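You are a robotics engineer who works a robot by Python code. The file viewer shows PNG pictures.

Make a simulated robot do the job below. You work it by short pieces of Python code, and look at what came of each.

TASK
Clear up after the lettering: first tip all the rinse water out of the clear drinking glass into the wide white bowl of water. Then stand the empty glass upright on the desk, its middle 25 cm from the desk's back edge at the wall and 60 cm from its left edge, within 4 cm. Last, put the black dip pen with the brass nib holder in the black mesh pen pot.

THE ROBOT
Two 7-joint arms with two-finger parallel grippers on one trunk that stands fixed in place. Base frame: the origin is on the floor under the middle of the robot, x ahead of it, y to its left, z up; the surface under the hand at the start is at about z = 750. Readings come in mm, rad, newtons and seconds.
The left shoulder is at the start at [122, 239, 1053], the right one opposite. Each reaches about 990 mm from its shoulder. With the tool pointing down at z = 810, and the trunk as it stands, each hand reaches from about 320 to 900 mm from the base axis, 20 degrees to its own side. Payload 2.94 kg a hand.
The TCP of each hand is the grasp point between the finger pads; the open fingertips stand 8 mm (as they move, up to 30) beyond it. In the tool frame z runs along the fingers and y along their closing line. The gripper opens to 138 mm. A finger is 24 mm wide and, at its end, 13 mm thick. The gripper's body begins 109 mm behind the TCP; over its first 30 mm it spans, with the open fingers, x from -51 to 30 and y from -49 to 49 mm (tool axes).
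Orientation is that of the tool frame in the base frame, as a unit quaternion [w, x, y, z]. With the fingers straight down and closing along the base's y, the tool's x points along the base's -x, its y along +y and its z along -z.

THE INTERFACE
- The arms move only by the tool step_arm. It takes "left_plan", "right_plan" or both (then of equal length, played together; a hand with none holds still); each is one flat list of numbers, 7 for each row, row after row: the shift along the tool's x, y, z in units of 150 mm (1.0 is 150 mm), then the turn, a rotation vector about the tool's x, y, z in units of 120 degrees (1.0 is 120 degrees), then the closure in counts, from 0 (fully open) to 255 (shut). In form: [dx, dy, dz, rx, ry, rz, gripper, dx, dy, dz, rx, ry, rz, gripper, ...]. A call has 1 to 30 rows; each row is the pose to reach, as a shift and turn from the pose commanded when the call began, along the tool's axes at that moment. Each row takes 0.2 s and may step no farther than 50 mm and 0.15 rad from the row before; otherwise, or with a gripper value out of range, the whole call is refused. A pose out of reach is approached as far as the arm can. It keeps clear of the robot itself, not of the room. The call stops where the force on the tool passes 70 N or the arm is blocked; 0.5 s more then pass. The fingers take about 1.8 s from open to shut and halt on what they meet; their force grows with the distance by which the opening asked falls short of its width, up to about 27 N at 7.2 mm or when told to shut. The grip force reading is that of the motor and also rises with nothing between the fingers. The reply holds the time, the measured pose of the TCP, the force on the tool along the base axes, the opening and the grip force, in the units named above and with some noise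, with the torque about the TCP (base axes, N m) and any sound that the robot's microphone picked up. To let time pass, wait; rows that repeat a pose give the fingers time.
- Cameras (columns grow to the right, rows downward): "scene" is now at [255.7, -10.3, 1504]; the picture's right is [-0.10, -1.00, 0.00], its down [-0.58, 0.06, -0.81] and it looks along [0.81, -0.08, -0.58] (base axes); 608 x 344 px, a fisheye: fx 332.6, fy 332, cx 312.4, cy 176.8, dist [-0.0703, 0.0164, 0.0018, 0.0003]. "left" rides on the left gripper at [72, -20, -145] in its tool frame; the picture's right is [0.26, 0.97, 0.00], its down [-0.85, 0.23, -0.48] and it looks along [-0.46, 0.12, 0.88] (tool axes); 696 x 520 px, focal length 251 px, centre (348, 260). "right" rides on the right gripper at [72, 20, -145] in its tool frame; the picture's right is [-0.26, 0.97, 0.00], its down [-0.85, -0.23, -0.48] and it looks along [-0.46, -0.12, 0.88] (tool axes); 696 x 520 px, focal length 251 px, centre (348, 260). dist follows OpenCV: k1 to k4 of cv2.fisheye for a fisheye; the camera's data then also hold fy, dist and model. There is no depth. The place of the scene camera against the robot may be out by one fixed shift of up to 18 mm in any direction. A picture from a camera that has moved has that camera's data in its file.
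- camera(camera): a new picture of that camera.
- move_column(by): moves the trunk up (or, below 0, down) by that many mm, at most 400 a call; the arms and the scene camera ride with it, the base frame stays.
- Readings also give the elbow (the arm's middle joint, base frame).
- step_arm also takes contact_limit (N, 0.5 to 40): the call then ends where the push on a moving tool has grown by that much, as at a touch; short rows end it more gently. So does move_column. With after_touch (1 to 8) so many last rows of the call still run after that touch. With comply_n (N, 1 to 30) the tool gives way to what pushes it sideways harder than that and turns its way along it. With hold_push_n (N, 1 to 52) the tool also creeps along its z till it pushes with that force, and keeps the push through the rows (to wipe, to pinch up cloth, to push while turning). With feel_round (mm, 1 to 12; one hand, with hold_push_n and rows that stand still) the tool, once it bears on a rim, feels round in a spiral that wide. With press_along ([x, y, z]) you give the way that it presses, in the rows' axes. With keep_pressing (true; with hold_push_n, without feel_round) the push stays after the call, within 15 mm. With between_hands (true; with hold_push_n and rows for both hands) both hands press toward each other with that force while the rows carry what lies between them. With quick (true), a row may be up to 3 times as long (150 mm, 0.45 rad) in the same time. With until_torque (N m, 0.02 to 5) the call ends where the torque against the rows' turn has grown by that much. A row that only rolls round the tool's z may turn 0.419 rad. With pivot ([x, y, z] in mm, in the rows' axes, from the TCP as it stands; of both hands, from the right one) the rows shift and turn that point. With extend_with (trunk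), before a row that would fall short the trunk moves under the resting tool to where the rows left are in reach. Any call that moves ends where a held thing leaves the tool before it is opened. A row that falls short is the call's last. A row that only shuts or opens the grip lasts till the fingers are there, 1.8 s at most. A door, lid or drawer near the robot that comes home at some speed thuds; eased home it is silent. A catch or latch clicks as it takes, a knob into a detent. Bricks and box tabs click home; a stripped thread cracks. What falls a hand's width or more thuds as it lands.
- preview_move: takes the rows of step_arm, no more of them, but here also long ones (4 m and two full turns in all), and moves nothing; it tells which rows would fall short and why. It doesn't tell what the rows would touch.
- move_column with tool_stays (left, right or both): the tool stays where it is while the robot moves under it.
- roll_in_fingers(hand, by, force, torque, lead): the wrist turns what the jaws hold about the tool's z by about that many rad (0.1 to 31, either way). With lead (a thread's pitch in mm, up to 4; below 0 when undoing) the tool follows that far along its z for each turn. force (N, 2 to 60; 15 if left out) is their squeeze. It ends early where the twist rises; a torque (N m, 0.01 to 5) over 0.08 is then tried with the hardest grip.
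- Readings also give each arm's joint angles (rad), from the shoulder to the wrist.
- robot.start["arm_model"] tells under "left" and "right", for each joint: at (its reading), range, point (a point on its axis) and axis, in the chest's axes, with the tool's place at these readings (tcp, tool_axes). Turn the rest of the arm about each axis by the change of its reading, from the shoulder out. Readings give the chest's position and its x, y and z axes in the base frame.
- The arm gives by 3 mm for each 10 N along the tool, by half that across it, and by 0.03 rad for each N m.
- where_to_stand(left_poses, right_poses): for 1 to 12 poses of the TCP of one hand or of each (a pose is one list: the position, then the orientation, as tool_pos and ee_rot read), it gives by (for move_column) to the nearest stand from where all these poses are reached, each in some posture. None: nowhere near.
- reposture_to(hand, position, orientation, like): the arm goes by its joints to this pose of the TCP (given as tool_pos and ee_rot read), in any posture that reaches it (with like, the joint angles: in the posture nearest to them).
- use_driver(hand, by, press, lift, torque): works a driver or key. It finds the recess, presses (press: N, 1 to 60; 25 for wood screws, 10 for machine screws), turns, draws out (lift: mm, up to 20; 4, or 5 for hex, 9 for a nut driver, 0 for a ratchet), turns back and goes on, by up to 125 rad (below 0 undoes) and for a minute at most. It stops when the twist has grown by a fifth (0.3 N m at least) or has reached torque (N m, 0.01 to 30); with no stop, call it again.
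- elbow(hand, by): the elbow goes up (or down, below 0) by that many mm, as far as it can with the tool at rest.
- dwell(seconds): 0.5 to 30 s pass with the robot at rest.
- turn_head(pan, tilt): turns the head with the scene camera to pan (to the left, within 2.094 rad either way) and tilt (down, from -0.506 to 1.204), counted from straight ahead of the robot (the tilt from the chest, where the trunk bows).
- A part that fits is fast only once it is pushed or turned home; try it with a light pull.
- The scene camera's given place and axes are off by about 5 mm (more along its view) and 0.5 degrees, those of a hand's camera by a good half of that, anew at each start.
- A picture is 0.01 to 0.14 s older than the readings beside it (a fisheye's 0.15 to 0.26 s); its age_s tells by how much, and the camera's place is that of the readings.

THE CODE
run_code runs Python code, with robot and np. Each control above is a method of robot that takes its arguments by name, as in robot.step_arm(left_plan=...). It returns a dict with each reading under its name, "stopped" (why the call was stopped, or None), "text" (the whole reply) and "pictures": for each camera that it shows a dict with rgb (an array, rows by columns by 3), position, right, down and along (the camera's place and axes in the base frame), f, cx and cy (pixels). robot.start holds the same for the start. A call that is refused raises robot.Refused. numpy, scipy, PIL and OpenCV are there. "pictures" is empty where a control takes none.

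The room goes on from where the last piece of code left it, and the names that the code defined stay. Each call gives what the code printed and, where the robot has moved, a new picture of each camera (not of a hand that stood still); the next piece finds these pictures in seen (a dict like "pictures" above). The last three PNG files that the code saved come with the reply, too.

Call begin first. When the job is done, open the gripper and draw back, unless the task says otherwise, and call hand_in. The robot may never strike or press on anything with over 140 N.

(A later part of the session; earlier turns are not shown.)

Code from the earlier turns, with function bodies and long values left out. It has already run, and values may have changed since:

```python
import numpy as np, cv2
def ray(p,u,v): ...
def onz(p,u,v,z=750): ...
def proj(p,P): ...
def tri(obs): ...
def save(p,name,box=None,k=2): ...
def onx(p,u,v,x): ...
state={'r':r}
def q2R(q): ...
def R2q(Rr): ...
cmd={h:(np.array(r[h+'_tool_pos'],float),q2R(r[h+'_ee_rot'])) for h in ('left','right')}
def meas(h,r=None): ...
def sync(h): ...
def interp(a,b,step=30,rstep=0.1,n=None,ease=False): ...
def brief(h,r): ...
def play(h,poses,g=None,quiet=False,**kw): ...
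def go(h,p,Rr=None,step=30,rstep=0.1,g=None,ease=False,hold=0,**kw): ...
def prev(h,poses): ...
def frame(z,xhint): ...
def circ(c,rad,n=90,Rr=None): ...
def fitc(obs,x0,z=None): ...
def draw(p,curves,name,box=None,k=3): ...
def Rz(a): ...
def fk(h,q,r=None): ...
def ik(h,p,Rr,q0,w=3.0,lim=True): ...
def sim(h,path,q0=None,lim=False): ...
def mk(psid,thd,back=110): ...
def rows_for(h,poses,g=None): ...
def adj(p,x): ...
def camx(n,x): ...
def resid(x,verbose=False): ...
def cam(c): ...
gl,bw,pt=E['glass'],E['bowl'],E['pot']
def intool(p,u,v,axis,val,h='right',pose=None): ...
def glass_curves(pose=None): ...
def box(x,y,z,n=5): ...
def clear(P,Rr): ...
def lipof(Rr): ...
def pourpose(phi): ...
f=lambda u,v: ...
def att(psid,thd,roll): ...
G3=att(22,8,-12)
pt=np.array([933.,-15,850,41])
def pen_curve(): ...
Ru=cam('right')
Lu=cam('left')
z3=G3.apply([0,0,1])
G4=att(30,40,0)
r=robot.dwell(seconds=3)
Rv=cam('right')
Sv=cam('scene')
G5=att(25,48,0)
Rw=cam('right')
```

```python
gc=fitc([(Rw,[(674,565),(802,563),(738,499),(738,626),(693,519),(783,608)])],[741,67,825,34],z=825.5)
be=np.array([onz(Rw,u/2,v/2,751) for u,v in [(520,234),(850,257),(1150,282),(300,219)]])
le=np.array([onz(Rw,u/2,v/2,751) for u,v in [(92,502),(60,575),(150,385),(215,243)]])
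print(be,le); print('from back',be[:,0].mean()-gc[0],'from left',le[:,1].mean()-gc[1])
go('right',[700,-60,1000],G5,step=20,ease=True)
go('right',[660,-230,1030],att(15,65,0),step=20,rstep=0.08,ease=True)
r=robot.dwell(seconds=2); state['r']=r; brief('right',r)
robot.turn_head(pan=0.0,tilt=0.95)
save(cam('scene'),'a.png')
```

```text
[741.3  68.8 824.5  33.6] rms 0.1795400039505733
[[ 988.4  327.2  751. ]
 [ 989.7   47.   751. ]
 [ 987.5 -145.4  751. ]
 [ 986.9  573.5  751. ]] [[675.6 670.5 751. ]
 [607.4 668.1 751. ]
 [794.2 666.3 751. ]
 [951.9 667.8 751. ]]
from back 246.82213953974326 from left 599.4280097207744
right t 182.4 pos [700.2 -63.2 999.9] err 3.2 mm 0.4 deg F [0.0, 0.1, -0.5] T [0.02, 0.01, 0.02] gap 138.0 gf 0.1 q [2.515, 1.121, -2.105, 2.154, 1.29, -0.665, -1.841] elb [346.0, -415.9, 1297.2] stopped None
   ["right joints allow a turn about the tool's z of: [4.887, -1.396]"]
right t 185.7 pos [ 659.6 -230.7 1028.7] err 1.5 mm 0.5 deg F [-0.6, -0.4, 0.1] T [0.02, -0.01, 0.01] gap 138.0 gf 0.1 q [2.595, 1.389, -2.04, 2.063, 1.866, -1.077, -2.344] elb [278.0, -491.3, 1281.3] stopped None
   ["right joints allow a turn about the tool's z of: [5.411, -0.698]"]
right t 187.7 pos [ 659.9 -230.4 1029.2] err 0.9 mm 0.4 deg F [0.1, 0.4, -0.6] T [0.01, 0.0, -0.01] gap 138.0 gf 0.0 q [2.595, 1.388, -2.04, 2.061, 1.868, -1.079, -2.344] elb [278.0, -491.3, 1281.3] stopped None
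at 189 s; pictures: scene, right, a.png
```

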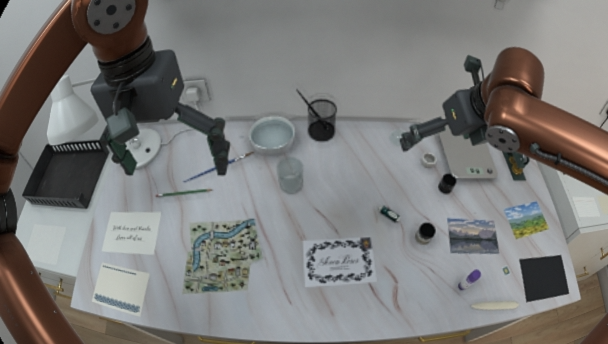

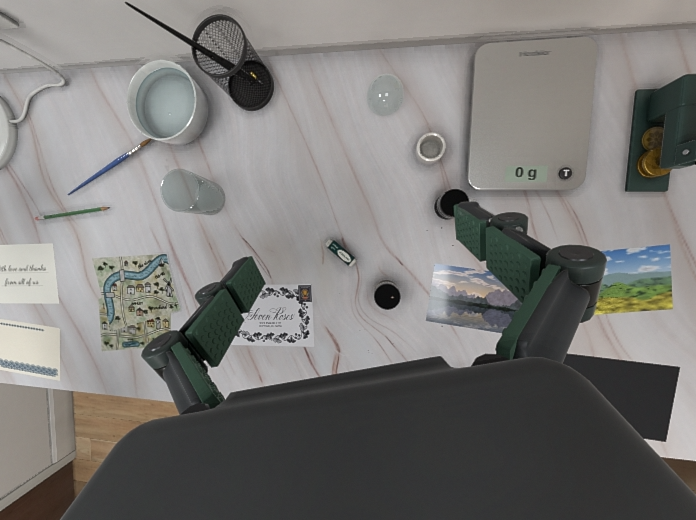

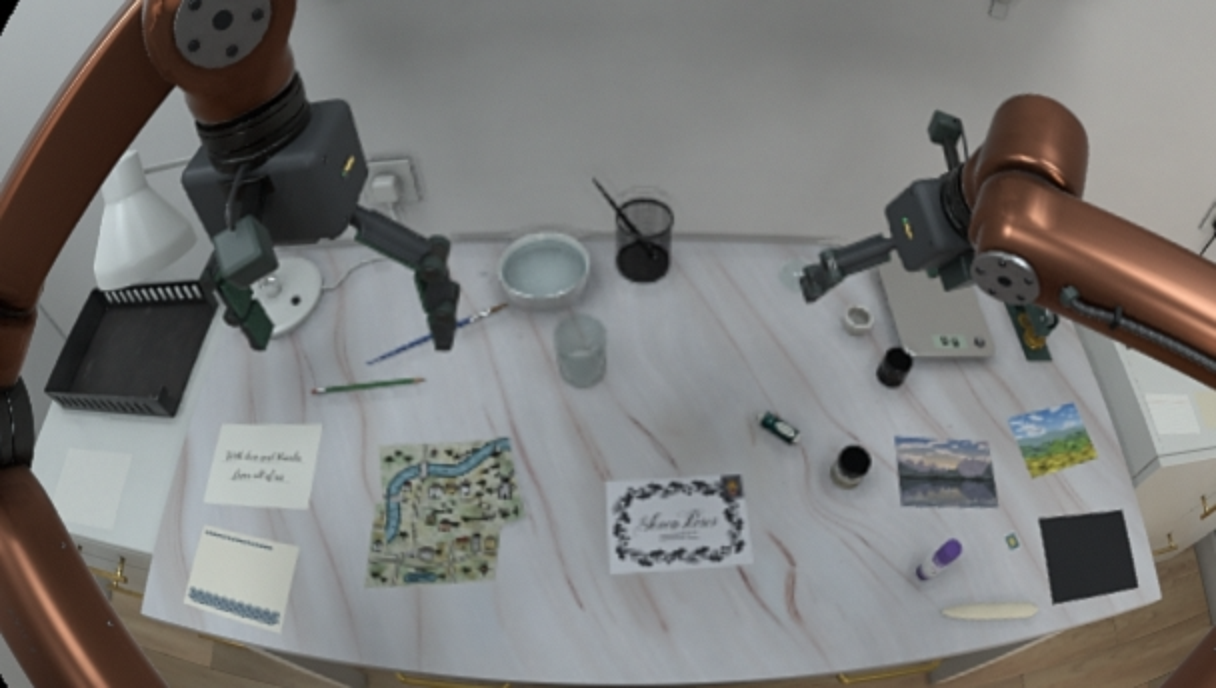

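Request:
hand_in()

```text
Handed in.
```

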